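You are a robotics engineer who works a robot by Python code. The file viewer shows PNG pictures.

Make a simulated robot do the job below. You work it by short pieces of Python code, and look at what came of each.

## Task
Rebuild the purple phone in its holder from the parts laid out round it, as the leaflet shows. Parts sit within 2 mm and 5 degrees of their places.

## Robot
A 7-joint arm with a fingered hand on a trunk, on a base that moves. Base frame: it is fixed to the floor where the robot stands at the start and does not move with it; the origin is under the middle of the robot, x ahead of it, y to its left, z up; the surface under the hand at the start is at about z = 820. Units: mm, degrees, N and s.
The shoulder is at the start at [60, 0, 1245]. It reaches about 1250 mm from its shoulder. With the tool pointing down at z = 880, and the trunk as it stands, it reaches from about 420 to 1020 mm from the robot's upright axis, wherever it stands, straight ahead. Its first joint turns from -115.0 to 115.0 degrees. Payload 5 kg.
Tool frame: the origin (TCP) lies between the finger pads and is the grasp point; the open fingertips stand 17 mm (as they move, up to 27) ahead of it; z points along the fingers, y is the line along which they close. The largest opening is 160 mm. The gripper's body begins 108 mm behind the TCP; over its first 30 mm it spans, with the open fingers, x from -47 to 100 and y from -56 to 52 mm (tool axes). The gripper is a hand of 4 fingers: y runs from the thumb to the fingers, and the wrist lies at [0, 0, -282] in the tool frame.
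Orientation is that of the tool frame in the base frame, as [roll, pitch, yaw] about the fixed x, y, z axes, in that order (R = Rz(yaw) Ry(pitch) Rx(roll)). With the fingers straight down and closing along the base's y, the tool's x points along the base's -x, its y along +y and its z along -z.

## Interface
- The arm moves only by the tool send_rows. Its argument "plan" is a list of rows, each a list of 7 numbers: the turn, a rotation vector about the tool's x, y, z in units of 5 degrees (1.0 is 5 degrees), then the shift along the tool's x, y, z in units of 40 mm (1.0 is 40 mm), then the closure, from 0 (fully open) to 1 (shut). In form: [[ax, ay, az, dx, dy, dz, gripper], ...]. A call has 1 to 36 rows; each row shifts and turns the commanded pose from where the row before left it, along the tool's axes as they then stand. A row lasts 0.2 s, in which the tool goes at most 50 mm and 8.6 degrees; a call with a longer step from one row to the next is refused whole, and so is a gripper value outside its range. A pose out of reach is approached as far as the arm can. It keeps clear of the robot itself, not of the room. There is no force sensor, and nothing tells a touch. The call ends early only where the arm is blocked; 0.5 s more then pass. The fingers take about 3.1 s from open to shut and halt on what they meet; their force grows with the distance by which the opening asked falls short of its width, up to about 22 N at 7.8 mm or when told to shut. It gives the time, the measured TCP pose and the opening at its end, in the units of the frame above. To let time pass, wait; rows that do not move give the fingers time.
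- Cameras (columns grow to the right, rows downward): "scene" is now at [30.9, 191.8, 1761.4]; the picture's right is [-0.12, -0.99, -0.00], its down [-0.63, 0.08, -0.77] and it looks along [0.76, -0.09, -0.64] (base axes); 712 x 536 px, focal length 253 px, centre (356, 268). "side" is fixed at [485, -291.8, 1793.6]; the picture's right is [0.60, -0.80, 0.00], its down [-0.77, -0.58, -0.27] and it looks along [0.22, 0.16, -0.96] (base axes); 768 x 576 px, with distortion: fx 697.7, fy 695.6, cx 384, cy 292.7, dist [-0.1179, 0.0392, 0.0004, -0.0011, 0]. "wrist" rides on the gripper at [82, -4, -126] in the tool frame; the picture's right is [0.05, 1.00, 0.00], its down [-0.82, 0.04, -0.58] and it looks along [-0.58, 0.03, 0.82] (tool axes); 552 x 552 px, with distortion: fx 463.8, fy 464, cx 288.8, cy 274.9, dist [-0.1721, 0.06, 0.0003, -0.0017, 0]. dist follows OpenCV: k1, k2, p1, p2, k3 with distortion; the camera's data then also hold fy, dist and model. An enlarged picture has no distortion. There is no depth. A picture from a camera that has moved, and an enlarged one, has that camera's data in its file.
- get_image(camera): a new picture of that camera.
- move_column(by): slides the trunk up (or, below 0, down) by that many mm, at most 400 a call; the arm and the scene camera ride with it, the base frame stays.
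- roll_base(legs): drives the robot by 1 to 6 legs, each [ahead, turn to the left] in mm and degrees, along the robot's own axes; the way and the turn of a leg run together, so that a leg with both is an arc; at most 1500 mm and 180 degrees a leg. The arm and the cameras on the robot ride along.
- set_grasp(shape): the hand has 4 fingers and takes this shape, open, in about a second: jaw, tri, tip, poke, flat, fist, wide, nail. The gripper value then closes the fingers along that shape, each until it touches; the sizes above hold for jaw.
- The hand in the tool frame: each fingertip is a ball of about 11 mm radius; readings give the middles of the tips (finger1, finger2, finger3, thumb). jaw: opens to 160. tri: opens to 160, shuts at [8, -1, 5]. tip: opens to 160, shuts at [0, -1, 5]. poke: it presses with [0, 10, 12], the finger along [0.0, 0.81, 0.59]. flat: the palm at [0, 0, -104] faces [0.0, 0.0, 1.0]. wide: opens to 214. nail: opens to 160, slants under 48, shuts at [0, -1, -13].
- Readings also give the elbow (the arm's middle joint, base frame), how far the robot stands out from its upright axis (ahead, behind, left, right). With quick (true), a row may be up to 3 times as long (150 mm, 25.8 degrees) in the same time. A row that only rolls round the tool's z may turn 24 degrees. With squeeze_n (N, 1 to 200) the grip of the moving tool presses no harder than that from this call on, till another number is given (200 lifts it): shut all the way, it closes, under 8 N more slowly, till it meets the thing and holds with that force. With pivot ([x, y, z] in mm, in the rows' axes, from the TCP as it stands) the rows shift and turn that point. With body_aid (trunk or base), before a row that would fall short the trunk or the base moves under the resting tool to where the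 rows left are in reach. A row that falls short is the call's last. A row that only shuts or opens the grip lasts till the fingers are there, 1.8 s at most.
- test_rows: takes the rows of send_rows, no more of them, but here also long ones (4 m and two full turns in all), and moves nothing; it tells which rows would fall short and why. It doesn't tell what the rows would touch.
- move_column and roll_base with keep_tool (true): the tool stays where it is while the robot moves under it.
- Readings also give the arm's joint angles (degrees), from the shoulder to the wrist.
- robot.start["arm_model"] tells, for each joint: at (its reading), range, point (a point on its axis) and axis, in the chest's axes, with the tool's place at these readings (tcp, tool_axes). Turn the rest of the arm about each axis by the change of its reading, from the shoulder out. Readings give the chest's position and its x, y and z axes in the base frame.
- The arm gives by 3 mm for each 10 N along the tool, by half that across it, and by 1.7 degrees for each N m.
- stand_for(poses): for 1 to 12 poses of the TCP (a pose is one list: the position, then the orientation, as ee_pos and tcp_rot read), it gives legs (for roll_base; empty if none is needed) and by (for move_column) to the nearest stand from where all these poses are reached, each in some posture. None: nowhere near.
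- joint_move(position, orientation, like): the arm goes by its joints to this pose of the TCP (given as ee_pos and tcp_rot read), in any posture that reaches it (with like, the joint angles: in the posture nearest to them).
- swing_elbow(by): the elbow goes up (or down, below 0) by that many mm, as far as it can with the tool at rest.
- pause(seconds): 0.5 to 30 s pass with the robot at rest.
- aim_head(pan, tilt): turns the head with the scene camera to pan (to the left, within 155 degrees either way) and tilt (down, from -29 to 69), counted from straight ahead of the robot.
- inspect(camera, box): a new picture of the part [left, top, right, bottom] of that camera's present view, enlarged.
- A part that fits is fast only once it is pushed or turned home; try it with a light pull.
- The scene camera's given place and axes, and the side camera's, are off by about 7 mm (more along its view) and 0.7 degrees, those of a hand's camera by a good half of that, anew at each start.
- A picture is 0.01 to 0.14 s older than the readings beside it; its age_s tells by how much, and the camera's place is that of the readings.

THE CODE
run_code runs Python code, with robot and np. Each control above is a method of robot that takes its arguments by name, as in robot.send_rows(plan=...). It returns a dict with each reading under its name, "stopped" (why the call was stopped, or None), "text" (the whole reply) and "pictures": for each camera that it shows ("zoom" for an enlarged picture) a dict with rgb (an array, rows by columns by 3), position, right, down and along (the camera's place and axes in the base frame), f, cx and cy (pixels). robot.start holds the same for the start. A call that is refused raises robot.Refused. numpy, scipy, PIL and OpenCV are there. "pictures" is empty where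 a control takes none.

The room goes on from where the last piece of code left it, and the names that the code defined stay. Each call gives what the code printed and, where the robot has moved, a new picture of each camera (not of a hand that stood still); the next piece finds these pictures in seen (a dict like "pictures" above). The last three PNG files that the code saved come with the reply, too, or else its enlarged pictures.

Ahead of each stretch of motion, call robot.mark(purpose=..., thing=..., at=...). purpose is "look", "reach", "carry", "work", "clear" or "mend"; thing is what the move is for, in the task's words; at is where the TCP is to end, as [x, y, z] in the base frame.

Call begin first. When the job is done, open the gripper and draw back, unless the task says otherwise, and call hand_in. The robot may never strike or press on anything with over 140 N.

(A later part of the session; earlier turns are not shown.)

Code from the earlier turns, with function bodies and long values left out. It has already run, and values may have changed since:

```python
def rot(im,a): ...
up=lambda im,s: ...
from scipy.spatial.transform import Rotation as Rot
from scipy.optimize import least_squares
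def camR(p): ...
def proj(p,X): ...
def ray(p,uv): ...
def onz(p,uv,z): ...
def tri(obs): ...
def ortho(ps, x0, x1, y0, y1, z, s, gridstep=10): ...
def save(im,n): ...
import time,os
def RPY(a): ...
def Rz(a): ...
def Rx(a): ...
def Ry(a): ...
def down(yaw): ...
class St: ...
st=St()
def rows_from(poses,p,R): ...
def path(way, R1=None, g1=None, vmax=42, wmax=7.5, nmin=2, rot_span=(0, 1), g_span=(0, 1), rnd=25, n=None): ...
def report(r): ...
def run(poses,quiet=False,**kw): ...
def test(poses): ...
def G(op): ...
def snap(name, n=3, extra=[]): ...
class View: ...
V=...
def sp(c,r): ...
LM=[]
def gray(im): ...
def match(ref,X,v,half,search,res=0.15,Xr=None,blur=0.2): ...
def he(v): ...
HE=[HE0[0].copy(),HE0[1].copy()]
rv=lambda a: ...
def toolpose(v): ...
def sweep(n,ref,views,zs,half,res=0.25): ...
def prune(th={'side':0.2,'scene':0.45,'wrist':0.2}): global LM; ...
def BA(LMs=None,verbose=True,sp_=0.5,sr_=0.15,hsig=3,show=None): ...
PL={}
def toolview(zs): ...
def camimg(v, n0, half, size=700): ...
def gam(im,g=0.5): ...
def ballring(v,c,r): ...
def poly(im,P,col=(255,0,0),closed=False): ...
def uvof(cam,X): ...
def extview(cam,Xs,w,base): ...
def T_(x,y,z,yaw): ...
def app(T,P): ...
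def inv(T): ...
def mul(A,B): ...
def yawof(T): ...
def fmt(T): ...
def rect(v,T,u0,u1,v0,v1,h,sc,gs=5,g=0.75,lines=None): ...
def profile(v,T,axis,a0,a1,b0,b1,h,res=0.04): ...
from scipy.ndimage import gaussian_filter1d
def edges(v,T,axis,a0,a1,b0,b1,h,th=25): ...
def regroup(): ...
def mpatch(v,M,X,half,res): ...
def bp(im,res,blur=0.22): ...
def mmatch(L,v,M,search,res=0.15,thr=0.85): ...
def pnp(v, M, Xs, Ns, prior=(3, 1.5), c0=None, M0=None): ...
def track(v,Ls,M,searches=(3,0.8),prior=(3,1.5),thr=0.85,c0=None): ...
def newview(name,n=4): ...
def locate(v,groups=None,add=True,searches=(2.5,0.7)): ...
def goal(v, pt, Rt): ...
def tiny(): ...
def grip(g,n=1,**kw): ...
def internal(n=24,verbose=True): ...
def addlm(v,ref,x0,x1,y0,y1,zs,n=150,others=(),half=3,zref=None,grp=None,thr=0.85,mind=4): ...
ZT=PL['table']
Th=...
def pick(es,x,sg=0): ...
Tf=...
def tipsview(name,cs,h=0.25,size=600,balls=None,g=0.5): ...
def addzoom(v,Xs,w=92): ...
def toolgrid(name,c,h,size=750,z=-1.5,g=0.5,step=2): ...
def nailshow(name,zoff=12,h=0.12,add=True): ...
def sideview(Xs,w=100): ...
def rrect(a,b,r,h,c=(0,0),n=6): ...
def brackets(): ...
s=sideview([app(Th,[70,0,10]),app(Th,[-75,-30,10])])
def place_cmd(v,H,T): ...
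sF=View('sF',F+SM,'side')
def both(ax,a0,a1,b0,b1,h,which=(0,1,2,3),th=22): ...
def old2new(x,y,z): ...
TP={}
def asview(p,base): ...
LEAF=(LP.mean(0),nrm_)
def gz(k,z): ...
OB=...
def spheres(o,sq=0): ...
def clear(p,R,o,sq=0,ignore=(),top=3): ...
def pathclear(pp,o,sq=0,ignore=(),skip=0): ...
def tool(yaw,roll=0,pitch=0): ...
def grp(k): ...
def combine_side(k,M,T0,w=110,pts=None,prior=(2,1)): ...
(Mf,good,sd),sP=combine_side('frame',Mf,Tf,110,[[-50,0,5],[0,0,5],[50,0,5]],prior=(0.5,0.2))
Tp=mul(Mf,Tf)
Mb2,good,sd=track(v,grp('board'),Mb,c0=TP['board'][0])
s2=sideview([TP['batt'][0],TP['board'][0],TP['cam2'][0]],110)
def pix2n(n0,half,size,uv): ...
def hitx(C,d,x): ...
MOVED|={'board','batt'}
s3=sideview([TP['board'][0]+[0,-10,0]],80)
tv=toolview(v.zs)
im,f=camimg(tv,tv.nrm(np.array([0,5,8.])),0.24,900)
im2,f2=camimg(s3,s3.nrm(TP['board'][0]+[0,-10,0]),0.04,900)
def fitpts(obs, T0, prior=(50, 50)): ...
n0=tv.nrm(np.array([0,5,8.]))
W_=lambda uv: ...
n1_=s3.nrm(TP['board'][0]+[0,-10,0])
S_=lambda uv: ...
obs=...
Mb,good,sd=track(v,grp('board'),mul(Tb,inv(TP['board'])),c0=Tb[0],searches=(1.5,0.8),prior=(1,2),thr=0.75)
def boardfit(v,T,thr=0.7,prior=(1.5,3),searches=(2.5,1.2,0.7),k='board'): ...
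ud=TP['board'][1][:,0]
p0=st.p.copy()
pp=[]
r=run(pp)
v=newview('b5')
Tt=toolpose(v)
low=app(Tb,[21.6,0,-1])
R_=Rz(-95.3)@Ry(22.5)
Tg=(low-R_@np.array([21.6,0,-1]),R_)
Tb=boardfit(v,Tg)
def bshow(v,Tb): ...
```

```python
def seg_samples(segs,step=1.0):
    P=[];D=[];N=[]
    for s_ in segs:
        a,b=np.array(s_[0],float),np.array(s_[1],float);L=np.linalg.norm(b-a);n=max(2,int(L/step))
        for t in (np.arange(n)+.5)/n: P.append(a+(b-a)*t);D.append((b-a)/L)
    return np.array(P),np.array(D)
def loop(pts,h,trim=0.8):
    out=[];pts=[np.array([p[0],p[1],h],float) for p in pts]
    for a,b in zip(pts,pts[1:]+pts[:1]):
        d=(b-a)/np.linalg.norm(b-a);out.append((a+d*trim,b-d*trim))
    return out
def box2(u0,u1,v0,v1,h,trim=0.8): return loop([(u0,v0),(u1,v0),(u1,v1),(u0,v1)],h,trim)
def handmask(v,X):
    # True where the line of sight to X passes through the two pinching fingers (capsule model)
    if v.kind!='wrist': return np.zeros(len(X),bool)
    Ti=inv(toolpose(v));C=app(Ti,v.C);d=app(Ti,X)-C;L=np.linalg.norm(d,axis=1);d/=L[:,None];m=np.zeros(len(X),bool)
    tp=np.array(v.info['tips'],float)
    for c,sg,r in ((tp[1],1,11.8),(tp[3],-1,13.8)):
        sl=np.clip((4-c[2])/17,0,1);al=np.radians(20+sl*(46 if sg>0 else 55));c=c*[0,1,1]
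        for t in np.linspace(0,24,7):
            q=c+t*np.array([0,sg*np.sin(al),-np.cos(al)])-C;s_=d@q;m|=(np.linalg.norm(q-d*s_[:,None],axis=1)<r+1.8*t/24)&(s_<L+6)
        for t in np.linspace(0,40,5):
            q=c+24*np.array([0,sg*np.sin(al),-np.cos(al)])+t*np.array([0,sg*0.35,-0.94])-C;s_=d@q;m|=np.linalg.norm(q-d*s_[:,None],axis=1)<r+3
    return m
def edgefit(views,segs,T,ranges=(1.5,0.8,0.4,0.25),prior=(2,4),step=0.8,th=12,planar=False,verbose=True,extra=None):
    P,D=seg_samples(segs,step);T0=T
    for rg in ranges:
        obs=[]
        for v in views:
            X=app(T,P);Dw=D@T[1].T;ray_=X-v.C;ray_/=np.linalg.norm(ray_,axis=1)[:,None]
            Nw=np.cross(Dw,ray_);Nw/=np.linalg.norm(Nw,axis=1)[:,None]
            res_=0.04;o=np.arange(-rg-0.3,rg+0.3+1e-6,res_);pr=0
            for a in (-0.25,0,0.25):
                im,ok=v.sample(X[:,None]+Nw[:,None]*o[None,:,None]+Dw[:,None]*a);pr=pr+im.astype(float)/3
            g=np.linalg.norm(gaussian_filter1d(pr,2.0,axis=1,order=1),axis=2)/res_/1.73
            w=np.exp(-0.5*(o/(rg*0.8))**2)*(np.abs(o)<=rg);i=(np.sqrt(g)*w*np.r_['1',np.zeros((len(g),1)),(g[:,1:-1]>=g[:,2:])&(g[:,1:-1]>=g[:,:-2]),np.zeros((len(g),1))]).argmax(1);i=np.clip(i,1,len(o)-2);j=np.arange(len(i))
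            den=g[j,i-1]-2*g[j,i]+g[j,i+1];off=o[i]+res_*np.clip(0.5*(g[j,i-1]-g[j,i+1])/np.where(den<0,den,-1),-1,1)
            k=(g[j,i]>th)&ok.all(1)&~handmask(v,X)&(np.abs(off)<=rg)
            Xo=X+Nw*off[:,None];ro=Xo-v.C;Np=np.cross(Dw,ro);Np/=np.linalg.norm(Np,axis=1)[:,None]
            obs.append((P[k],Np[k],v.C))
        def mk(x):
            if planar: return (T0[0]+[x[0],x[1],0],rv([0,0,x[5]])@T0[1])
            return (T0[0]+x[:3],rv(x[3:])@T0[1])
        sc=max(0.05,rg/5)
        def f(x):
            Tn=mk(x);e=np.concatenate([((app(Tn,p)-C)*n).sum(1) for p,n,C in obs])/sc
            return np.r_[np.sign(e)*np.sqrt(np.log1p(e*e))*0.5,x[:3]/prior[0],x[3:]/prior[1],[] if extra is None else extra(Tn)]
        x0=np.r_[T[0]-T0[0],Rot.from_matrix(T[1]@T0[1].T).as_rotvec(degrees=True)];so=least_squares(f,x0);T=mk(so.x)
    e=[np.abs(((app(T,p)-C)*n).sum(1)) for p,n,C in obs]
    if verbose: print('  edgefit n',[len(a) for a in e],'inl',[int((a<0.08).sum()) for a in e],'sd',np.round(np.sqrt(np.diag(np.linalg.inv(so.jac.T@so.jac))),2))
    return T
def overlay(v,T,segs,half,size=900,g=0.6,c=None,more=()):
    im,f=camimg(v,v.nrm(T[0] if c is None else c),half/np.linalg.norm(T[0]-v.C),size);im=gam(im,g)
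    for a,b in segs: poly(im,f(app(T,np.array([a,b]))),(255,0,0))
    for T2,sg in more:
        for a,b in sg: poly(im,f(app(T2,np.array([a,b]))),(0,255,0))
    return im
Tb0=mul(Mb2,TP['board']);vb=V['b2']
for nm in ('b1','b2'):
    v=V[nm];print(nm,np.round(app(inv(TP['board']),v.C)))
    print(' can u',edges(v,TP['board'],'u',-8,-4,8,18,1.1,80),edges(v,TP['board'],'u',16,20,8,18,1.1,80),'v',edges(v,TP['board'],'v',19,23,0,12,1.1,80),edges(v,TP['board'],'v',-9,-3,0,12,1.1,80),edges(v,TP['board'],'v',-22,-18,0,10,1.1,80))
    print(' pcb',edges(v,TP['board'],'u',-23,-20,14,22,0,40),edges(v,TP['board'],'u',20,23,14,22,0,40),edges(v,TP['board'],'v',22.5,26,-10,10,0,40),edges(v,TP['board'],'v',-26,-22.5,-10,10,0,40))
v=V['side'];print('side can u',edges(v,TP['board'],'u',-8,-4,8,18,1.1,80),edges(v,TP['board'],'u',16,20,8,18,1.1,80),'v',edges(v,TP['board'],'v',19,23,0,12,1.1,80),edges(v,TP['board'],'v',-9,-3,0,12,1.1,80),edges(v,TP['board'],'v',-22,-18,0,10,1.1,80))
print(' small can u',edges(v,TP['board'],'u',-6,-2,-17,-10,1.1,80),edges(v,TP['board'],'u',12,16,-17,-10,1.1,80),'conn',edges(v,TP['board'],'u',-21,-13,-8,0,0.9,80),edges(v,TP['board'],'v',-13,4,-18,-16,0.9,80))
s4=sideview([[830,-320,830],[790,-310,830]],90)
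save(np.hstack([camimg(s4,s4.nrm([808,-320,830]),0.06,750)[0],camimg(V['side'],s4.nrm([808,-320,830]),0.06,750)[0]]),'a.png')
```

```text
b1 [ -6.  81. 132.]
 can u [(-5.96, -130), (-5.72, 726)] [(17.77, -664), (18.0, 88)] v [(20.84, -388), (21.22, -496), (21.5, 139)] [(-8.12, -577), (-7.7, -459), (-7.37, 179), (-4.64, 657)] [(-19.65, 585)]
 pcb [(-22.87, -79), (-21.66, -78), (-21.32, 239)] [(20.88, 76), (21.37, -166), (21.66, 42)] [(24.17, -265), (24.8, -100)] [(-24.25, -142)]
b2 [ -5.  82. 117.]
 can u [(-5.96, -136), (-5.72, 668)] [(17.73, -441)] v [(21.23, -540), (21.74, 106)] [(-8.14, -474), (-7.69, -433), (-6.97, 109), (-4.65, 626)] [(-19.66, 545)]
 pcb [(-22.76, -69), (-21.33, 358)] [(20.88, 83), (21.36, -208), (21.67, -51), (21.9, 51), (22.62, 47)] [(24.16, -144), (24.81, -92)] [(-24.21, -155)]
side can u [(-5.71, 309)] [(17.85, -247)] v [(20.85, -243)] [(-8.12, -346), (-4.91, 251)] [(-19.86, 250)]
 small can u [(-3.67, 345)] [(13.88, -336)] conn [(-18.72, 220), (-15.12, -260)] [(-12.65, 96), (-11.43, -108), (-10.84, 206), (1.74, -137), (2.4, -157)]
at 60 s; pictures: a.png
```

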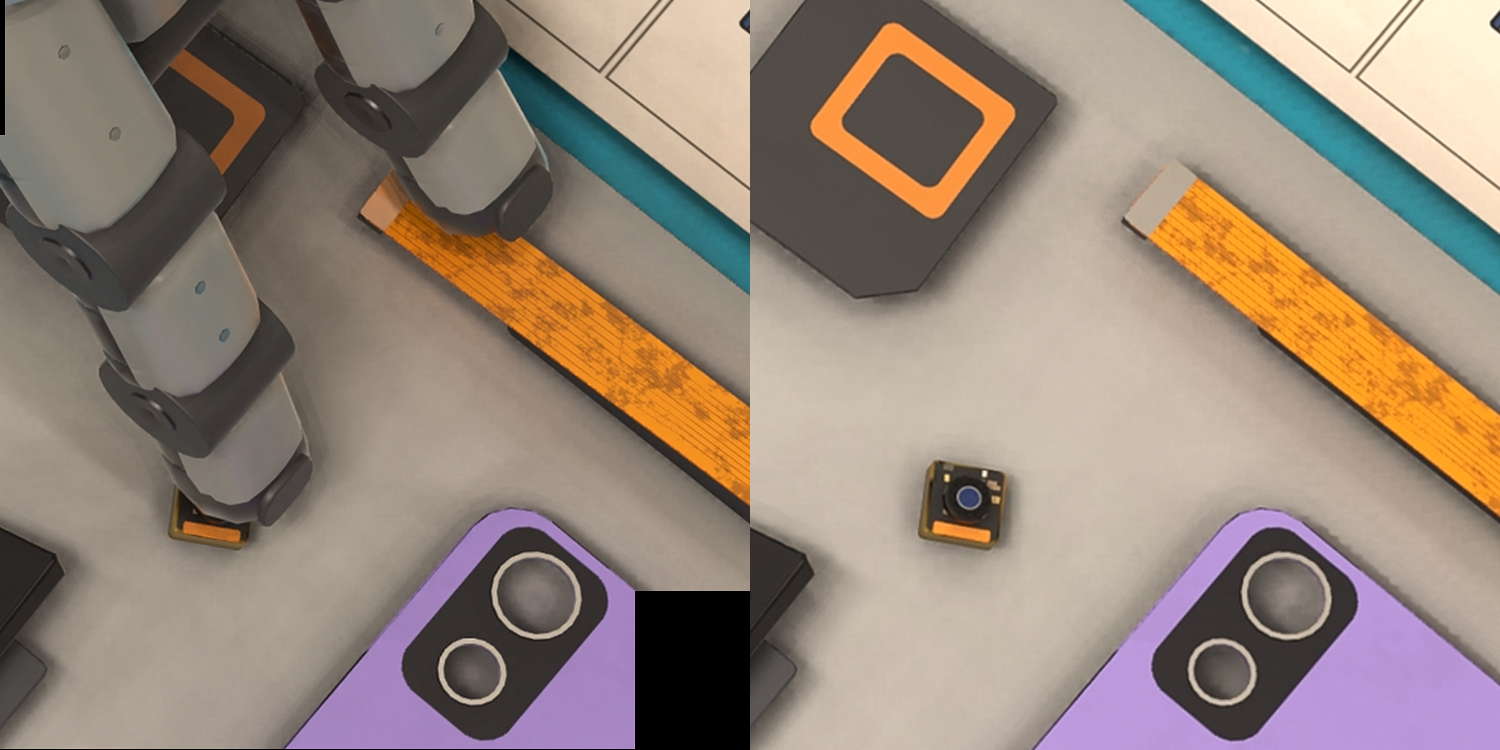

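```python
SEG={}
SEG['board']=loop([(-21.35,-24.3),(14.6,-24.3),(21.35,-17.5),(21.35,24.1),(-21.35,24.1)],-0.15,1.3)+box2(-5.72,17.78,-4.8,20.85,0.9,1)+box2(-3.67,13.88,-19.8,-8.12,0.9,1)
print(fmt(edgefit([V['b1'],V['side'],V['w1']],SEG['board'],TP['board'],ranges=(0.3,0.2))))
v=V['b5'];tv=toolview(v.zs);n0=tv.nrm(np.array([0,5,3.]));W_=lambda uv:pix2n(n0,0.26,900,uv)
obs=[(v,[-21.35,24.1,0],W_((349,207))),(v,[21.35,24.1,0],W_((833,146))),(v,[-21.35,-24.3,0],W_((329,694))),(v,[-5.72,20.85,0.9],W_((539,229))),(v,[17.78,20.85,0.9],W_((795,196)))]
Tb=fitpts(obs,Tb,(2,3));s5=sideview([Tb[0]],80)
Tb=edgefit([v,s5],SEG['board'],Tb,ranges=(0.8,0.4,0.25));print(fmt(Tb));a=bshow(v,Tb)
Tb4=edgefit([V['b4'],s3],SEG['board'],(np.array([818.55,-216.49,834.37]),RPY([-0.89,33.77,-95.21])),ranges=(0.8,0.4,0.25));print(fmt(Tb4));bshow(V['b4'],Tb4)
save(np.hstack([overlay(v,Tb,SEG['board'],34,800),overlay(s5,Tb,SEG['board'],34,800)]),'a.png')
```

```text
edgefit n [376, 349, 344] inl [331, 241, 173] sd [0.01 0.01 0.01 0.07 0.04 0.03]
[ 819.24 -203.09  831.45] rpy [  0.08  -0.13 -94.12]
  fit res [0.06 0.24 0.01 0.11 0.16]
  edgefit n [177, 172] inl [108, 108] sd [0.02 0.01 0.03 0.09 0.12 0.05]
[ 818.69 -214.82  830.32] rpy [ -1.89  19.3  -95.08]
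[21.6, 0, -1] stand axes [31.8 -0.   1.8] tool [ 0.2 35.4 14.2]
[-21.6, 0, -1] stand axes [-8.9  0.6 16.1] tool [ 0.6 -5.2 -0.7]
  edgefit n [212, 179] inl [139, 79] sd [0.02 0.01 0.04 0.06 0.1  0.05]
[ 818.61 -216.35  834.35] rpy [ -0.74  32.24 -95.15]
[21.6, 0, -1] stand axes [31.   0.1  1.5] tool [ 0.5 29.8 21.6]
[-21.6, 0, -1] stand axes [-5.5  0.7 24.6] tool [ 0.9 -6.3 -2. ]
at 60 s; pictures: a.png
```

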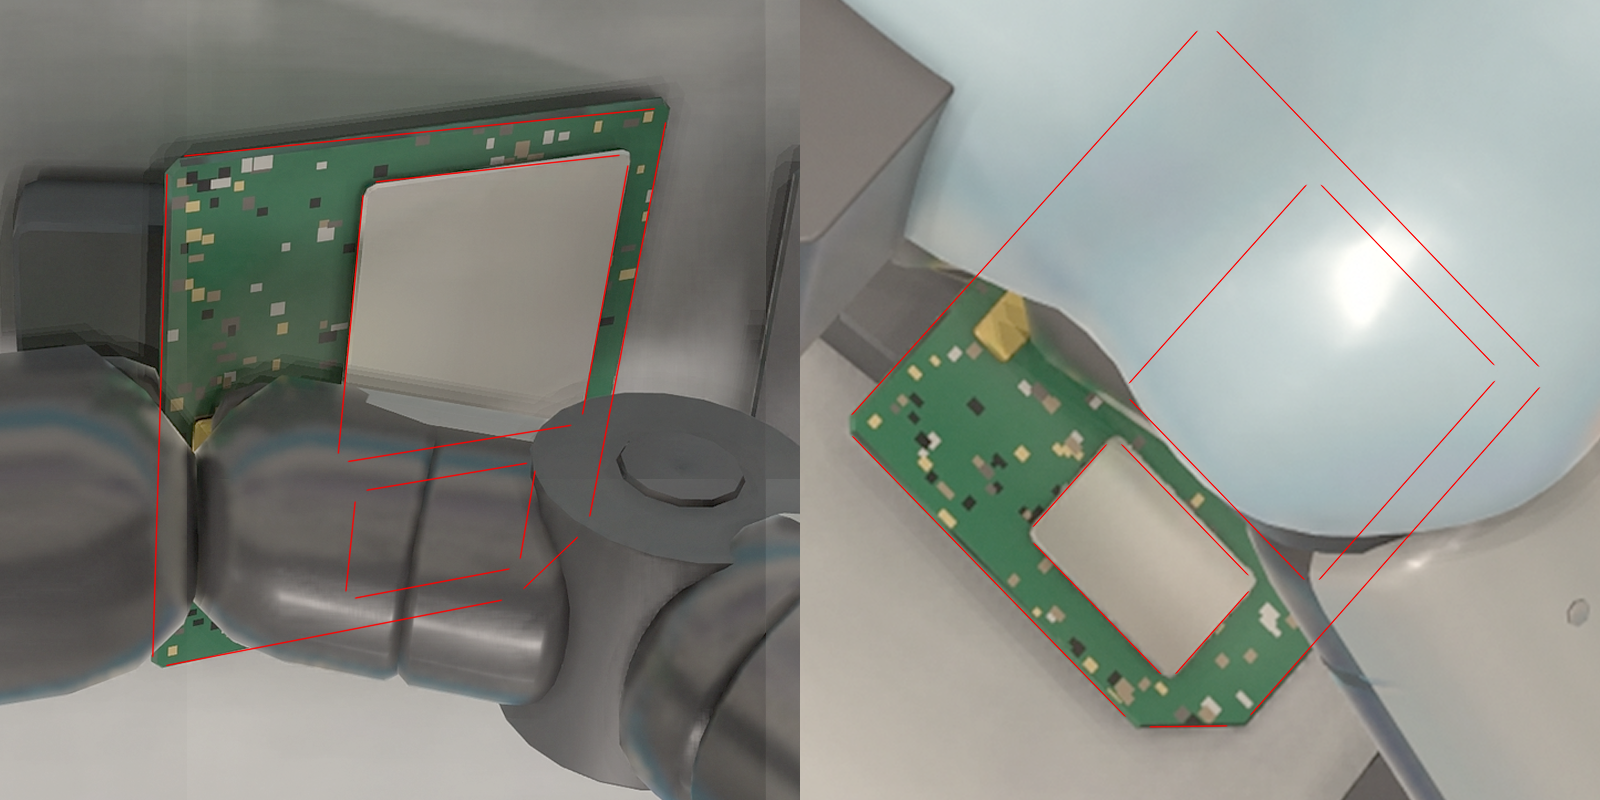

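```python
def rolled(R,a): return Rot.from_rotvec(-R[:,0]*a,degrees=True).as_matrix()@R
R1=rolled(st.R,3.0);print(np.degrees(R1[2,1]))
p0=st.p.copy()
r=run([(p0-ud*0.5,R1,1.0),(p0-ud*3+[0,0,-0.3],R1,1.0),(p0-ud*6+[0,0,-0.6],R1,1.0)])
v=newview('b6');g=locate(v);Tt=toolpose(v)
save(bshow(v,Tb),'a.png')
```

```text
3.892638978917227
t 61.5 stop None pos [ 819.2 -192.6  835.2] d [-0.43  1.08 -0.52] drot [-0.1   0.02 -0.11] open 0.0 
 tips [[30.7, 111.8, -3.9], [0.5, 6.6, -11.8], [-30.3, 111.6, -4.4], [-0.3, -12.7, -12.5]] J [-4.4, 65.2, -28.4, 79.9, 32.9, 42.6, 60.8]
  n=12 good=10 med=0.099 sd [0.04 0.07 0.12 0.05 0.07 0.03]
  b6 tool [ 820.02 -192.6   835.07] | -meas [ 0.82 -0.   -0.13] [-0.26  0.18 -0.01] | -cmd [ 0.4   1.08 -0.65] [-0.37  0.2  -0.12]
[21.6, 0, -1] stand axes [31.8 -0.   1.8] tool [ 0.2 41.2 16. ]
[-21.6, 0, -1] stand axes [-8.9  0.6 16.1] tool [ 0.6  1.6 -1.3]
at 62 s; pictures: scene, wrist, side, a.png
```

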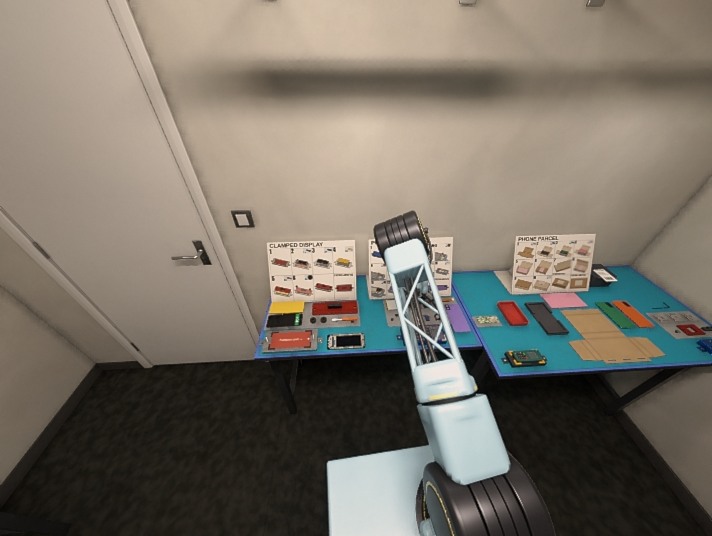

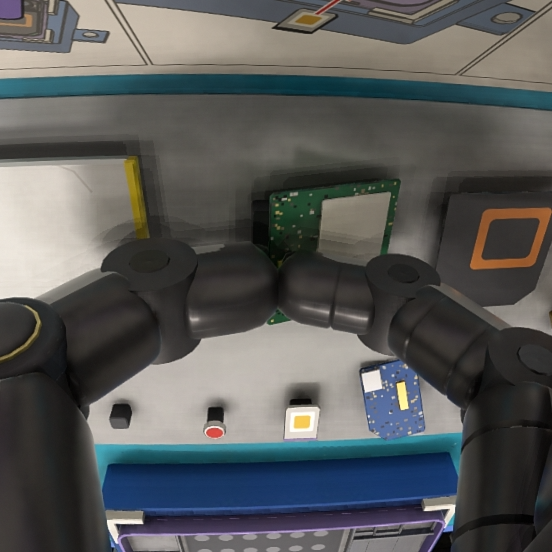

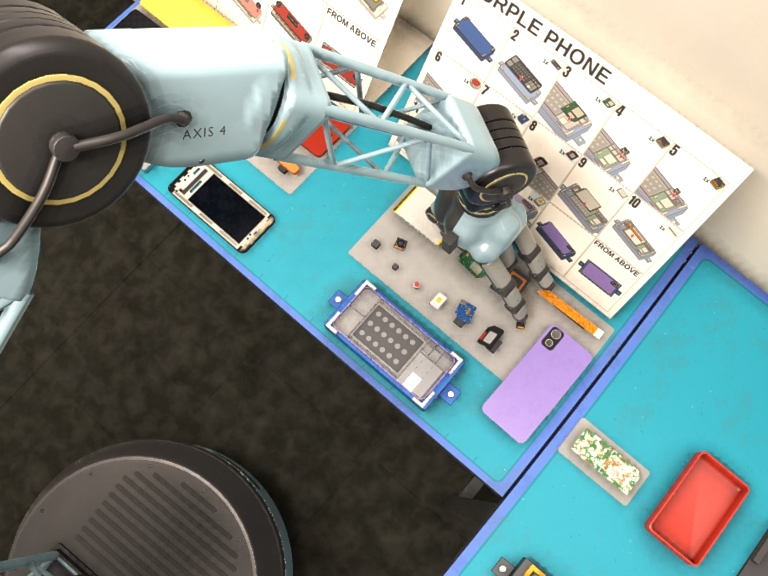

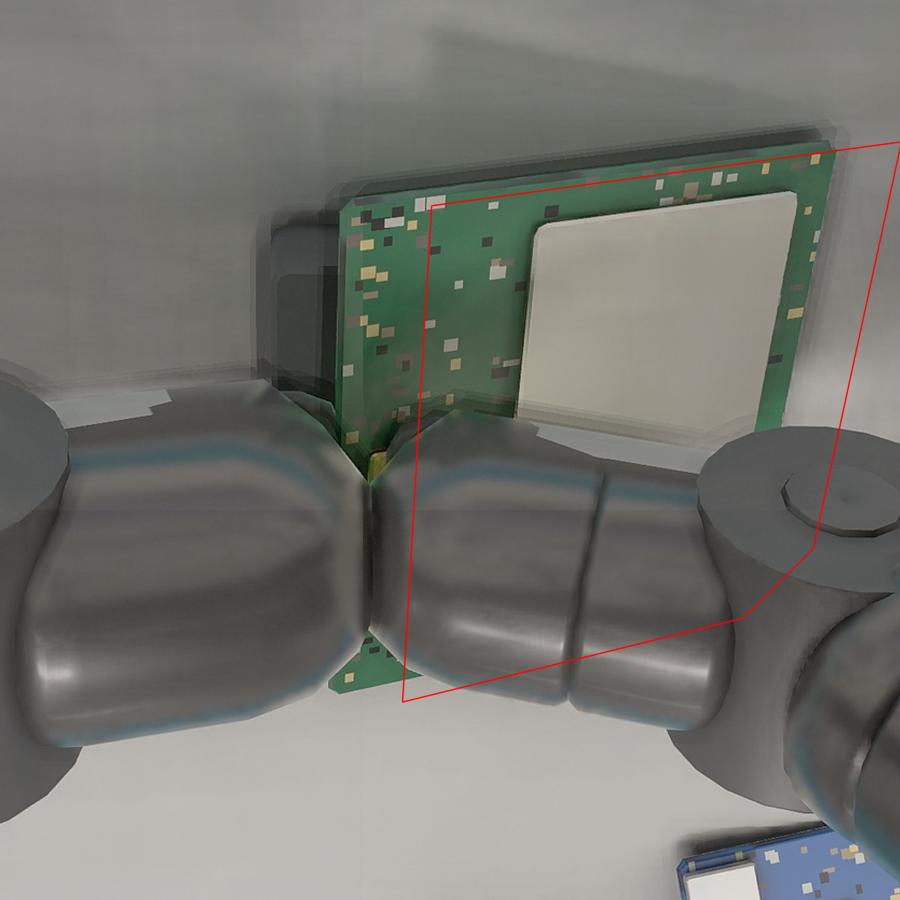

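```python
H5=mul(inv(toolpose(V['b5'])),Tb)
robot.mark(purpose='carry',thing='main board',at=[632,-222,856])
p0=st.p.copy();R1=rolled(st.R,4.0)
r=run(path([p0-ud*5+[0,0,1],p0-ud*5+[0,0,13]],R1,vmax=5,rnd=3,rot_span=(0.3,1)))
v=newview('b7');g=locate(v);Tt=toolpose(v)
save(bshow(v,mul(Tt,H5)),'a.png')
```

```text
t 63.0 stop None pos [ 820.4 -190.1  847.3] d [ 0.41 -1.4  -1.42] drot [-0.09  0.22  0.09] open 0.0 
 tips [[30.7, 111.8, -3.9], [0.5, 6.6, -11.8], [-30.1, 110.2, -4.1], [-0.1, -12.9, -14.4]] J [-8.1, 65.0, -31.5, 80.7, 30.9, 42.3, 64.0]
  n=14 good=9 med=0.109 sd [0.04 0.07 0.12 0.05 0.07 0.03]
  b7 tool [ 820.58 -188.27  847.45] | -meas [0.18 1.83 0.15] [-0.12  0.04  0.05] | -cmd [ 0.59  0.42 -1.27] [-0.21  0.25  0.13]
[21.6, 0, -1] stand axes [22.2  0.4 17.9] tool [ 0.2 35.4 14.2]
[-21.6, 0, -1] stand axes [-20.1   0.9  27. ] tool [ 0.6 -5.2 -0.7]
at 63 s; pictures: scene, wrist, side, a.png
```

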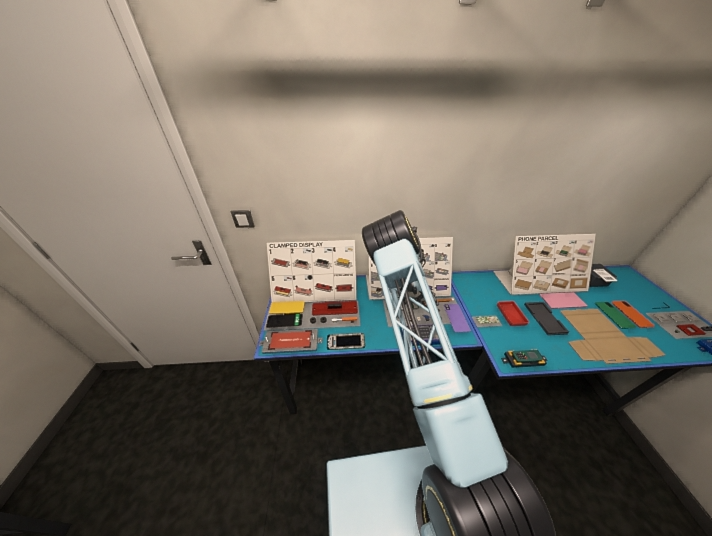

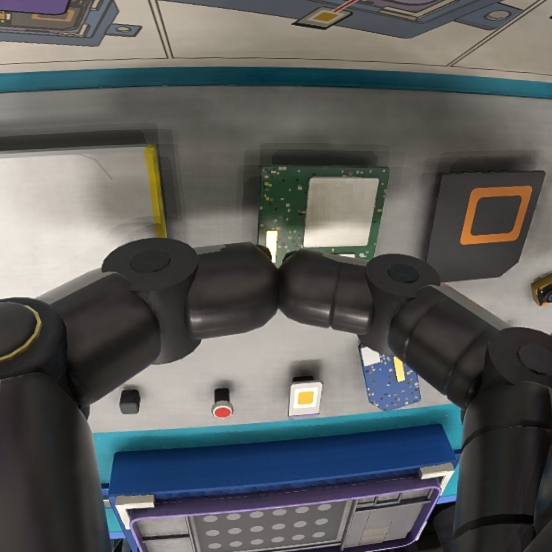

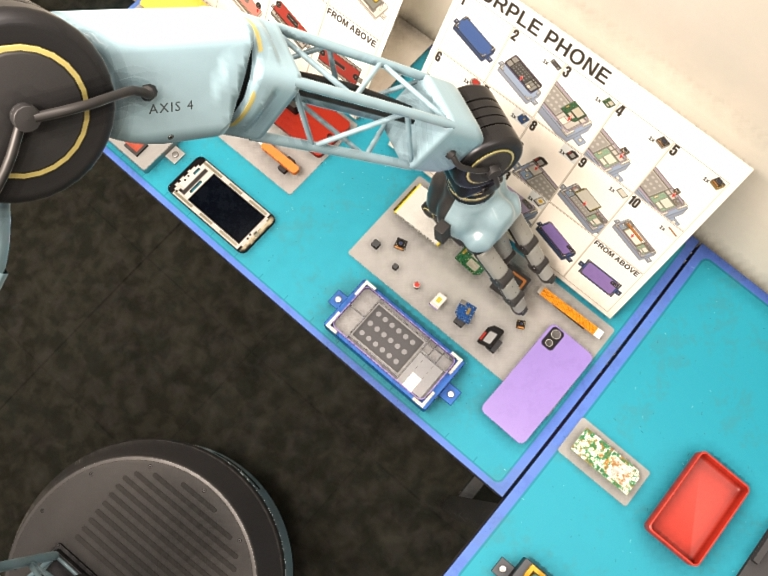

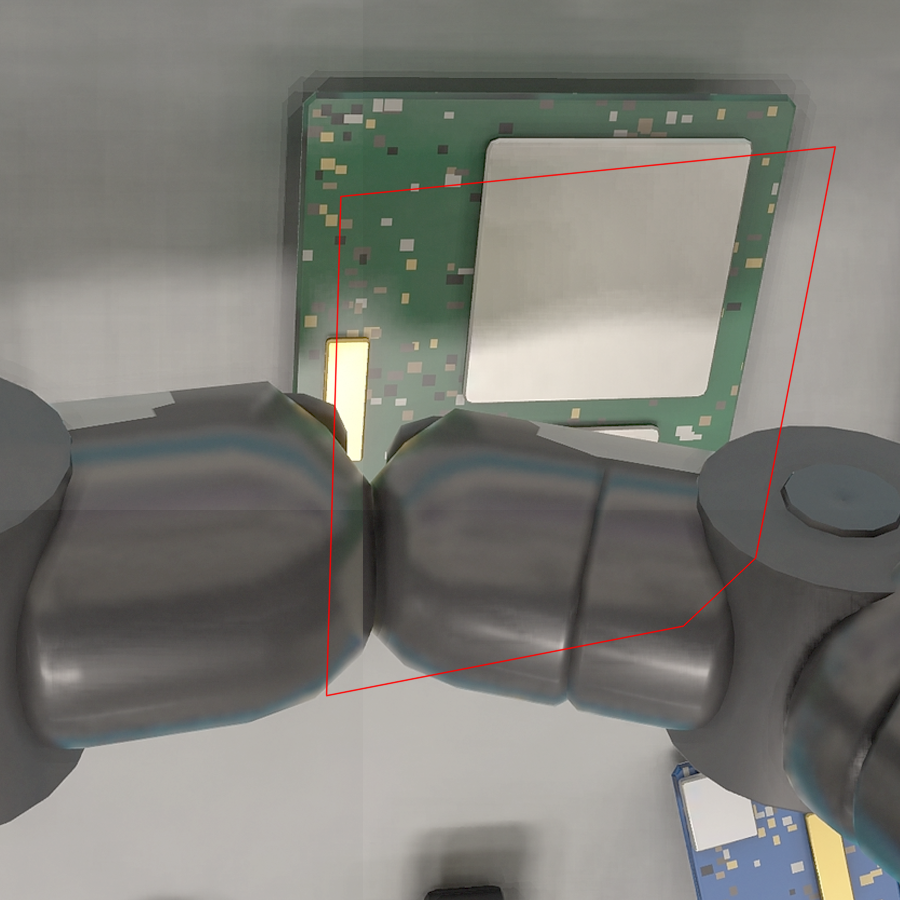

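```python
v=V['b7'];n0=toolview(v.zs).nrm(np.array([0,5,3.]));W_=lambda uv:pix2n(n0,0.26,900,uv)
P1=v.onz(W_((487,139)),TP['board'][0][2]+0.9);P2=v.onz(W_((752,140)),TP['board'][0][2]+0.9)
yw=np.degrees(np.arctan2(*(P2-P1)[1::-1]));Tb=((P1+P2)/2-Rz(yw)@np.array([6.03,20.85,0.9]),Rz(yw))
s7=sideview([Tb[0]],80)
Tb=edgefit([v,s7],SEG['board'],Tb,ranges=(0.6,0.3,0.2));print(fmt(Tb),fmt(mul(inv(TP['board']),Tb)))
Tb=boardfit(v,Tb,searches=(0.8,),prior=(0.3,0.3));print(fmt(Tb))
Tt=toolpose(v);addzoom(v,[app(Tt,[3,-1,-2])])
a=toolgrid('b7',[2,-1,-2],0.1,900,z=-1)
b=rect(V['b4'],TP['board'],-26,10,-10,26,-1,25,g=0.4,gs=2)
save(np.hstack([a,b]),'a.png')
```

```text
edgefit n [243, 150] inl [203, 78] sd [0.02 0.01 0.03 0.12 0.13 0.04]
[ 820.77 -202.93  831.32] rpy [ -1.35   0.03 -95.07] [-0.23  1.54 -0.02] rpy [-1.35  0.03 -0.87]
  n=16 good=12 med=0.074 sd [0.11 0.04 0.19 0.2  0.22 0.07]
[ 820.46 -203.12  830.81] rpy [ -1.02   0.78 -95.72]
at 63 s; pictures: a.png
```

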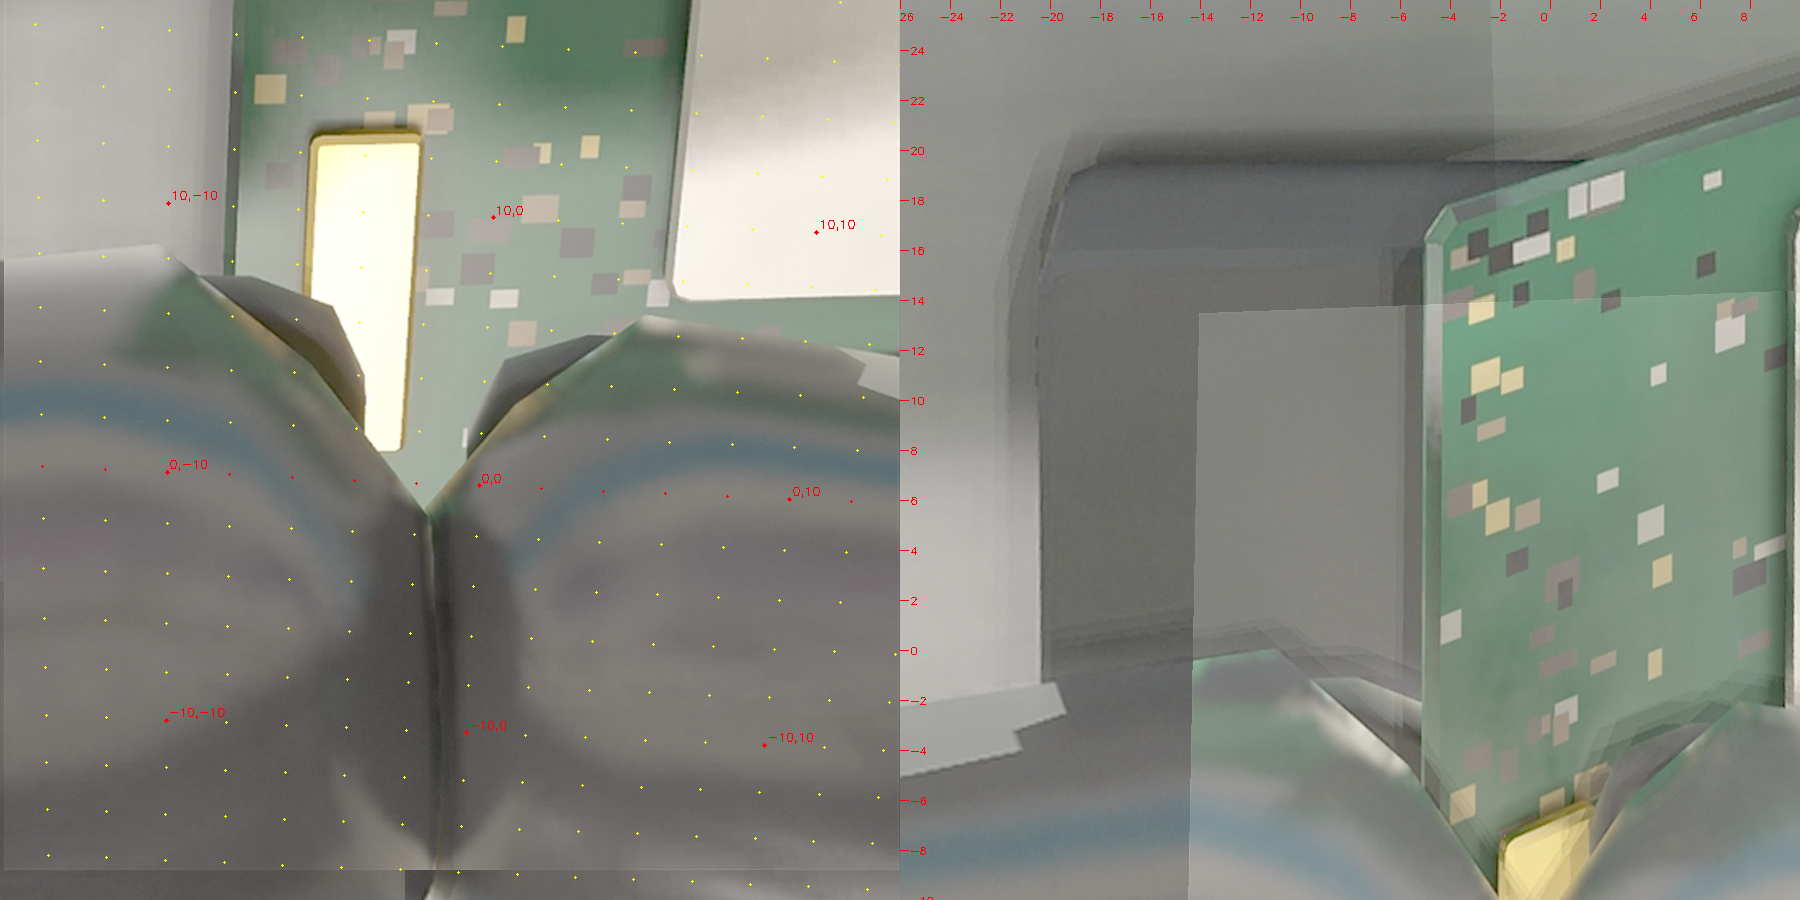

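```python
MOVED|={'flex'}
zs=PL['table']+np.r_[np.arange(0,21,0.5),25.9,30.6]
print(addlm(V['b1'],V['side'],700,875,-310,-100,zs,220,(V['w1'],),zref=ZT+10,half=2.5,mind=3))
regroup()
for L in LM:
    if L['grp']=='batt':
        for k in list(L['obs']):
            if k[0]=='b' and k!='b1': L['obs'].pop(k)
    if L['grp']=='static' and abs((inv(Th)[1]@(L['X']-Th[0]))[0])<84 and abs((inv(Th)[1]@(L['X']-Th[0]))[1])<40 and L['X'][2]>Th[0][2]-1: L['grp']='under'
MOVED.add('under')
for L in LM:
    if L['grp']=='under':
        for k in list(L['obs']):
            if k[0]=='b' or k in('n9','n10','n11'): L['obs'].pop(k)
def regauge(fn):
    global Th,Tf,Tp,Mf,ZT,LEAF
    C0,R0=V['side'].C.copy(),V['side'].R.copy();fn()
    D=mul((V['side'].C,V['side'].R),inv((C0,R0)))
    def upd(T):
        T2=mul(D,T);return (T2[0],Rz(yawof(T2)))
    print('gauge shift at holder',np.round(app(D,Th[0])-Th[0],2),np.round(Rot.from_matrix(D[1]).as_rotvec(degrees=True),3))
    Th,Tf,Tp=upd(Th),upd(Tf),upd(Tp);Mf=mul(Tp,inv(Tf));ZT=PL['table']
    for k in TP: TP[k]=upd(TP[k])
    for o in EXT: o.C=V['side'].C.copy();o.R=V['side'].R.copy()
EXT=[s,s2,s3,s5,s7,sP,sF]
for L in LM: L.pop('err',None)
def go(): BA(verbose=False);prune({'side':0.25,'scene':0.5,'wrist':0.25});BA()
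t0=time.time();regauge(go);print(time.time()-t0,HE[0],len(LM))
print(fmt(Th),PL,fmt(Tf))
tiny()
```

```text
49
hand-eye [-1.66  3.6   5.2   0.29  0.11  0.07] sd [0.16 0.17 0.05 0.03 0.03 0.05] {'dots': 822.94, 'holder': 846.18, 'table': 820.29}
side n=314 med 0.030 max 0.23 [ 0.7  5.7 -6.4] [-0.25  0.23  0.21]
sc0 n=191 med 0.092 max 0.43 [-6.6  5.2  2.2] [-0.39  0.07 -0.62]
w0 n=31 med 0.027 max 0.16 | -meas [-0.33  0.16 -0.06] [ 0.11 -0.09 -0.02] | -cmd [0.47 0.16 0.04] [ 0.11 -0.09 -0.02]
w1 n=196 med 0.021 max 0.24 | -meas [0.24 0.1  0.77] [ 0.07 -0.14 -0.04] | -cmd [ 0.24 -0.7   1.07] [-0.03 -0.04 -0.04]
w2 n=132 med 0.026 max 0.12 | -meas [ 0.02 -0.47 -0.2 ] [ 0.07 -0.11 -0.04] | -cmd [0.62 0.33 1.4 ] [-0.13  0.19  0.26]
w3 n=78 med 0.013 max 0.17 | -meas [-0.84  0.07  0.01] [-0.15 -0.03  0.03] | -cmd [0.04 0.38 1.43] [-0.01 -0.03 -0.17]
w4 n=76 med 0.013 max 0.15 | -meas [ 0.47 -0.07 -0.33] [-0.16 -0.03 -0.05] | -cmd [0.15 0.44 2.19] [-0.02 -0.04 -0.16]
w5 n=18 med 0.016 max 0.04 | -meas [-0.46  0.74 -0.22] [-0.04  0.01 -0.05] | -cmd [0.22 0.26 2.6 ] [ 0.01 -0.09 -0.16]
w6 n=27 med 0.021 max 0.13 | -meas [-0.47  0.55  0.13] [0.02 0.07 0.13] | -cmd [0.41 0.06 3.25] [-0.13 -0.03 -0.17]
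w7 n=18 med 0.016 max 0.04 | -meas [ 0.11  0.19 -0.59] [ 0.03 -0.04 -0.12] | -cmd [ 0.3  -1.37  2.94] [-0.65  0.02 -0.25]
w8 n=27 med 0.040 max 0.10 | -meas [ 0.26 -0.4   0.37] [-0.01  0.07  0.14] | -cmd [ 0.74 -0.27  0.57] [-0.06  0.07 -0.11]
w9 n=41 med 0.020 max 0.10 | -meas [1.01 0.78 0.76] [-0.07 -0.14 -0.04] | -cmd [-0.19  0.68  0.46] [ 0.03 -0.15 -0.14]
w10 n=37 med 0.013 max 0.05 | -meas [1.04 0.87 0.75] [-0.05  0.13 -0.05] | -cmd [-0.16  1.27  1.45] [ 0.24 -0.19 -0.15]
w11 n=38 med 0.014 max 0.11 | -meas [-0.03  0.24 -0.33] [ 0.07 -0.07 -0.04] | -cmd [ 0.27 -0.46  0.47] [-0.13 -0.16 -0.14]
n1 n=59 med 0.025 max 0.14 | -meas [ 0.42 -0.77 -0.92] [ 0.09 -0.05 -0.05] | -cmd [-0.18  0.23  0.18] [-0.12 -0.14 -0.15]
n2 n=56 med 0.027 max 0.12 | -meas [ 0.43 -0.76 -0.95] [ 0.08 -0.05 -0.05] | -cmd [-0.17  0.24  0.15] [-0.13 -0.14 -0.15]
n3 n=55 med 0.029 max 0.12 | -meas [ 0.43 -0.77 -0.95] [ 0.08 -0.05 -0.05] | -cmd [-0.17  0.23  0.15] [-0.12 -0.14 -0.15]
n4 n=46 med 0.015 max 0.11 | -meas [-0.84  0.29  0.28] [ 0.1   0.14 -0.06] | -cmd [ 0.35  0.4  -0.35] [-0.2  -0.06 -0.18]
n5 n=45 med 0.016 max 0.06 | -meas [ 0.32 -1.05  0.7 ] [ 0.02  0.1  -0.04] | -cmd [ 0.21  0.56 -0.83] [-0.18 -0.1  -0.17]
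n6 n=48 med 0.018 max 0.15 | -meas [-1.02 -0.11 -0.07] [ 0.1   0.06 -0.05] | -cmd [-0.13 -0.1   0.49] [-0.2  -0.13 -0.18]
n7 n=47 med 0.016 max 0.10 | -meas [-1.08 -0.34 -0.17] [ 0.02  0.07 -0.04] | -cmd [-0.09 -0.12  0.1 ] [-0.18 -0.13 -0.17]
n8 n=47 med 0.023 max 0.08 | -meas [0.07 0.57 1.07] [ 0.1   0.06 -0.04] | -cmd [ 0.16 -0.02  0.53] [-0.2  -0.13 -0.17]
n9 n=14 med 0.020 max 0.05 | -meas [-0.45  1.17 -0.93] [0.1  0.11 0.09] | -cmd [ 0.34  0.13 -0.94] [-0.05  0.11 -0.08]
n10 n=12 med 0.029 max 0.04 | -meas [ 0.15 -0.66  1.05] [0.05 0.12 0.07] | -cmd [-0.09 -0.65 -0.39] [ 0.01  0.27 -0.14]
n11 n=10 med 0.018 max 0.05 | -meas [ 0.37 -0.89  0.08] [0.07 0.12 0.1 ] | -cmd [-0.09 -0.61  1.74] [ 0.02  0.17 -0.1 ]
b1 n=76 med 0.021 max 0.19 | -meas [0.88 0.31 1.3 ] [-0.03 -0.05  0.14] | -cmd [-0.14 -0.24 -0.63] [ 0.17 -0.06  0.14]
b2 n=28 med 0.014 max 0.06 | -meas [-0.34 -0.27 -0.65] [-0.06  0.07  0.05] | -cmd [0.42 0.58 0.13] [ 0.32 -0.15 -0.16]
b3 n=7 med 0.012 max 0.02 | -meas [-0.24 -0.15 -0.67] [ 0.02 -0.04  0.07] | -cmd [-0.24 -1.11 -0.61] [-0.2  -0.21 -0.14]
b4 n=10 med 0.026 max 0.06 | -meas [-0.24 -0.14 -0.61] [ 0.09 -0.08  0.06] | -cmd [-0.24 -1.1  -0.54] [-0.13 -0.26 -0.15]
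b5 n=8 med 0.011 max 0.05 | -meas [-0.42  0.77 -0.06] [0.01 0.05 0.03] | -cmd [ 0.1  -0.47 -0.68] [-0.2  -0.13 -0.18]
b6 n=8 med 0.022 max 0.05 | -meas [ 0.6  -0.81  0.21] [-0.   -0.02 -0.03] | -cmd [ 0.18  0.27 -0.31] [-0.11 -0.   -0.14]
b7 n=8 med 0.027 max 0.07 | -meas [0.   0.88 0.28] [ 0.06  0.03 -0.06] | -cmd [ 0.41 -0.53 -1.14] [-0.02  0.25  0.03]
gauge shift at holder [-0.26 -0.35  0.14] [ 0.001  0.011 -0.008]
8.282975435256958 [  81.29434116   -2.5059421  -120.46052442] 353
[ 643.09 -186.15  846.5 ] rpy [  0.     0.   -93.86] {'dots': np.float64(822.9444619420636), 'holder': np.float64(846.1821613541717), 'table': np.float64(820.2914616051028)} [693.74   0.62 820.57] rpy [ 0.    0.   -1.87]
at 63 s; pictures: t.png
```

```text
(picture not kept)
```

```python
ZT=PL['table']
SEG['holder']=[]
for su in (1,-1):
    for sv in (1,-1): SEG['holder']+=loop([(su*a,sv*b) for a,b in [[68.5,38.43],[82.4,38.43],[82.4,16.3],[87,16.3],[87,42.95],[68.5,42.95]]],4.7,0.8)
SEG['frame']=[([-68,s_*36.47,9.4],[68,s_*36.47,9.4]) for s_ in (1,-1)]+[([s_*80.45,-26,9.4],[s_*80.45,26,9.4]) for s_ in (1,-1)]+[([-68,s_*37.8,9.4],[68,s_*37.8,9.4]) for s_ in (1,-1)]
Th=edgefit([V['side'],V['w1']],SEG['holder'],(np.r_[Th[0][:2],PL['holder']],Th[1]),ranges=(0.4,0.25));print('Th',fmt(Th));Th=(np.r_[Th[0][:2],PL['holder']],Rz(yawof(Th)))
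Tf_=edgefit([V['side'],V['w2'],V['w3']],SEG['frame'],(np.r_[Tf[0][:2],ZT],Tf[1]),ranges=(0.5,0.25));print('Tf',fmt(Tf_));Tf=(np.r_[Tf_[0][:2],ZT],Rz(yawof(Tf_)))
FL=grp('frame')
def framepose(v,T,prior=(0.5,0.1)):
    M,good,sd=track(v,FL,mul(T,inv(Tf)),c0=T[0],searches=(1.5,0.7),prior=prior);return mul(M,Tf)
for nm in ('n9','n10','n11'): print(nm,fmt(mul(inv(Th),framepose(V[nm],mul(Th,T_(0,0,{'n9':8.3,'n10':3.7,'n11':0}[nm],0)),(2,1)))))
Tp=edgefit([sP],SEG['frame'],mul(Th,T_(-0.4,-0.4,0,0)),ranges=(0.5,0.25),planar=True);print('Tp',fmt(mul(inv(Th),Tp)))
T0b=edgefit([V['b1'],V['side'],V['w1']],SEG['board'],TP['board'],ranges=(0.4,0.2));print('board0',fmt(T0b),T0b[0][2]-ZT)
TP['board']=(T0b[0],Rz(yawof(T0b)))
Tb=boardfit(V['b7'],(np.r_[Tb[0][:2],T0b[0][2]],Rz(-95.2)),searches=(1.2,0.7),prior=(0.5,0.3));print(fmt(Tb))
Tb=edgefit([V['b7'],s7],SEG['board'],Tb,ranges=(0.3,0.2));print(fmt(Tb),fmt(mul(inv(TP['board']),Tb)))
for nm,sv,T in (('b4',s3,Tb4),('b5',s5,(np.array([818.69,-214.82,830.32]),RPY([-0.3,20.5,-95.08])))):
    T=boardfit(V[nm],T,searches=(1.5,0.7),prior=(1,1));T=edgefit([V[nm],sv],SEG['board'],T,ranges=(0.35,0.2));print(nm,fmt(T));bshow(V[nm],T)
tiny()
```

```text
edgefit n [383, 392] inl [355, 350] sd [0.01 0.01 0.03 0.02 0.03 0.01]
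Th [ 643.19 -186.09  845.94] rpy [  0.05  -0.05 -93.88]
  edgefit n [808, 810, 745] inl [650, 574, 551] sd [0.01 0.   0.01 0.02 0.01 0.  ]
Tf [693.83   0.68 820.29] rpy [-0.14  0.07 -1.85]
  n=56 good=52 med=0.017 sd [0.01 0.02 0.04 0.04 0.06 0.01]
n9 [-0.46  0.05  8.12] rpy [-0.13  0.02 -0.04]
  n=55 good=51 med=0.018 sd [0.01 0.02 0.04 0.04 0.06 0.01]
n10 [ 0.81 -0.38  3.59] rpy [-0.19 -0.01 -0.06]
  n=55 good=50 med=0.017 sd [0.01 0.02 0.04 0.04 0.06 0.01]
n11 [ 0.42 -0.23  0.02] rpy [ 0.06 -0.05 -0.02]
  edgefit n [810] inl [525] sd [0.01 0.01 2.   4.   4.   0.01]
Tp [-0.46 -0.47  0.  ] rpy [0.   0.   0.02]
  edgefit n [365, 343, 345] inl [322, 233, 185] sd [0.01 0.01 0.01 0.07 0.04 0.03]
board0 [ 819.06 -203.45  831.36] rpy [  0.05  -0.12 -94.16] 11.06441677097996
  n=30 good=22 med=0.086 sd [0.1  0.03 0.16 0.16 0.18 0.06]
[ 820.61 -203.61  831.25] rpy [ -0.74   1.07 -95.7 ]
  edgefit n [240, 163] inl [169, 95] sd [0.02 0.01 0.03 0.11 0.11 0.04]
[ 820.63 -203.6   831.28] rpy [ -1.49   2.05 -95.96] [ 0.03  1.57 -0.07] rpy [-1.49  2.05 -1.8 ]
  n=19 good=12 med=0.073 sd [0.11 0.03 0.16 0.12 0.13 0.08]
  edgefit n [224, 130] inl [173, 68] sd [0.02 0.01 0.03 0.05 0.07 0.04]
b4 [ 818.77 -216.89  834.99] rpy [  0.51  33.73 -94.45]
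[21.6, 0, -1] stand axes [30.8  0.6  1.7] tool [ 1.1 29.2 21.4]
[-21.6, 0, -1] stand axes [-5.1  0.8 25.7] tool [ 1.1 -6.3 -3.2]
  n=14 good=8 med=0.087 sd [0.17 0.08 0.32 0.29 0.31 0.19]
  edgefit n [186, 124] inl [132, 71] sd [0.02 0.01 0.03 0.07 0.1  0.05]
b5 [ 819.12 -215.43  830.71] rpy [  0.51  21.32 -94.3 ]
[21.6, 0, -1] stand axes [31.7  0.9  1.5] tool [ 1.1 34.7 14.4]
[-21.6, 0, -1] stand axes [-8.6  1.  17.2] tool [ 1.  -5.2 -2.1]
at 63 s; pictures: t.png
```

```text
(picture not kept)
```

```python
def spheres(o,sq=0):
    t=np.clip((o-48)/24,0,1);dz=18.3*t
    k=0 if sq==0 else 8+1.45*sq;sp_=np.array([30,124.5-1.35*k,-15+k*0.93]);S=[]
    a=np.array([0,o/2+10.7,-12+dz]);b=np.array([0,o/2+34.5-12*t,-21.5+4*t]);c=np.array([0,-o/2-12.7,-14+dz]);d=np.array([0,-o/2-35.5+14*t,-20])
    for w in (0,.33,.66,1): S+=[('ftip' if w==0 else 'fk',a+(b-a)*w,11+0.8*w),('ttip' if w==0 else 'tk',c+(d-c)*w,13+1.4*w)]
    S+=[('fm',[0,o/2+44-8*t,-52],13),('tm',[0,-o/2-50+8*t,-56],17)]
    for sx in (1,-1):
        a=sp_*[sx,1,1];b=np.array([30*sx,50,-105.])
        for w in (0,.25,.5,.75): S.append(('spare',a+(b-a)*w+(np.array([0,5,-5]) if 0<w else 0),11 if w==0 else 13))
    for x in (-47,100):
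        for y in (-56,52) if x<0 else (-22,18): S.append(('body',[x,y,-108],0))
    return S
v=newview('b8');g=locate(v);s8=sideview([Tb[0]],80)
Tb=boardfit(v,(Tb[0],Rz(-95.7)),searches=(1.2,0.7),prior=(0.5,0.3));Tb=edgefit([v,s8],SEG['board'],Tb,ranges=(0.3,0.2));print(fmt(Tb))
OB['board']=(Tb,21.6,24.3,12.2);OB['flex']=((TP['flex'][0]+[0,2,0],TP['flex'][1]),56,7,10.8)
for vv,ro,pi in ((10,0,-2),(12,0,-2),(12,-1,-2),(12,-1,-3),(13,-1,-3),(12,-1,2)):
    R_=tool(yawof(Tb)-90,ro,pi);c=app((Tb[0],Rz(yawof(Tb))),[0.3,vv,-4.2])
    print(vv,ro,pi,np.round(R_[:,0],3),clear(c,R_,38,0,('board',),5),clear(c+[0,0,5],R_,36,0.01,('board',),3))
save(overlay(v,Tb,SEG['board'],34,800),'a.png')
```

```text
n=30 good=26 med=0.026 sd [0.03 0.04 0.05 0.03 0.03 0.02]
  b8 tool [ 820.38 -189.14  847.72] | -meas [-0.02  0.96  0.42] [ 0.08 -0.06 -0.01] | -cmd [ 0.38 -0.44 -1.  ] [-0.01  0.15  0.08]
  n=28 good=19 med=0.104 sd [0.1  0.04 0.17 0.18 0.18 0.06]
  edgefit n [242, 158] inl [174, 81] sd [0.02 0.01 0.03 0.12 0.13 0.04]
[ 820.5  -203.57  831.22] rpy [ -1.67   1.75 -95.86]
10 0 -2 [ 0.994 -0.102 -0.035] [(-2.3, 'tk', 'batt'), (-0.2, 'fk', 'shield'), (0.6, 'body', 'leaflet'), (1.5, 'spare', 'flex'), (1.5, 'ftip', 'shield')] [(-0.3, 'spare', 'flex'), (0.7, 'spare', 'cam2'), (2.7, 'tk', 'batt')]
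12 0 -2 [ 0.994 -0.102 -0.035] [(-2.3, 'tk', 'batt'), (-1.2, 'body', 'leaflet'), (-0.3, 'fk', 'shield'), (1.4, 'ftip', 'shield'), (2.8, 'spare', 'flex')] [(1.2, 'spare', 'flex'), (1.4, 'body', 'leaflet'), (1.6, 'spare', 'cam2')]
12 -1 -2 [ 0.994 -0.101 -0.035] [(-1.3, 'tk', 'batt'), (-0.9, 'fk', 'shield'), (-0.9, 'body', 'leaflet'), (0.9, 'ftip', 'shield'), (1.3, 'spare', 'flex')] [(0.0, 'spare', 'cam2'), (0.2, 'spare', 'flex'), (1.6, 'body', 'leaflet')]
12 -1 -3 [ 0.993 -0.101 -0.052] [(-3.4, 'body', 'leaflet'), (-1.4, 'tk', 'batt'), (-1.0, 'fk', 'shield'), (0.9, 'ftip', 'shield'), (1.2, 'spare', 'flex')] [(-0.9, 'body', 'leaflet'), (0.0, 'spare', 'flex'), (0.5, 'spare', 'cam2')]
13 -1 -3 [ 0.993 -0.101 -0.052] [(-4.3, 'body', 'leaflet'), (-1.4, 'tk', 'batt'), (-1.0, 'fk', 'shield'), (0.8, 'ftip', 'shield'), (2.0, 'spare', 'flex')] [(-1.8, 'body', 'leaflet'), (0.9, 'spare', 'flex'), (1.2, 'spare', 'cam2')]
12 -1 2 [ 0.994 -0.103  0.035] [(-1.3, 'tk', 'batt'), (-0.9, 'fk', 'shield'), (0.9, 'ftip', 'shield'), (2.0, 'spare', 'flex'), (4.7, 'spare', 'cam2')] [(-1.9, 'spare', 'cam2'), (0.9, 'spare', 'flex'), (3.6, 'tk', 'batt')]
at 63 s; pictures: a.png
```

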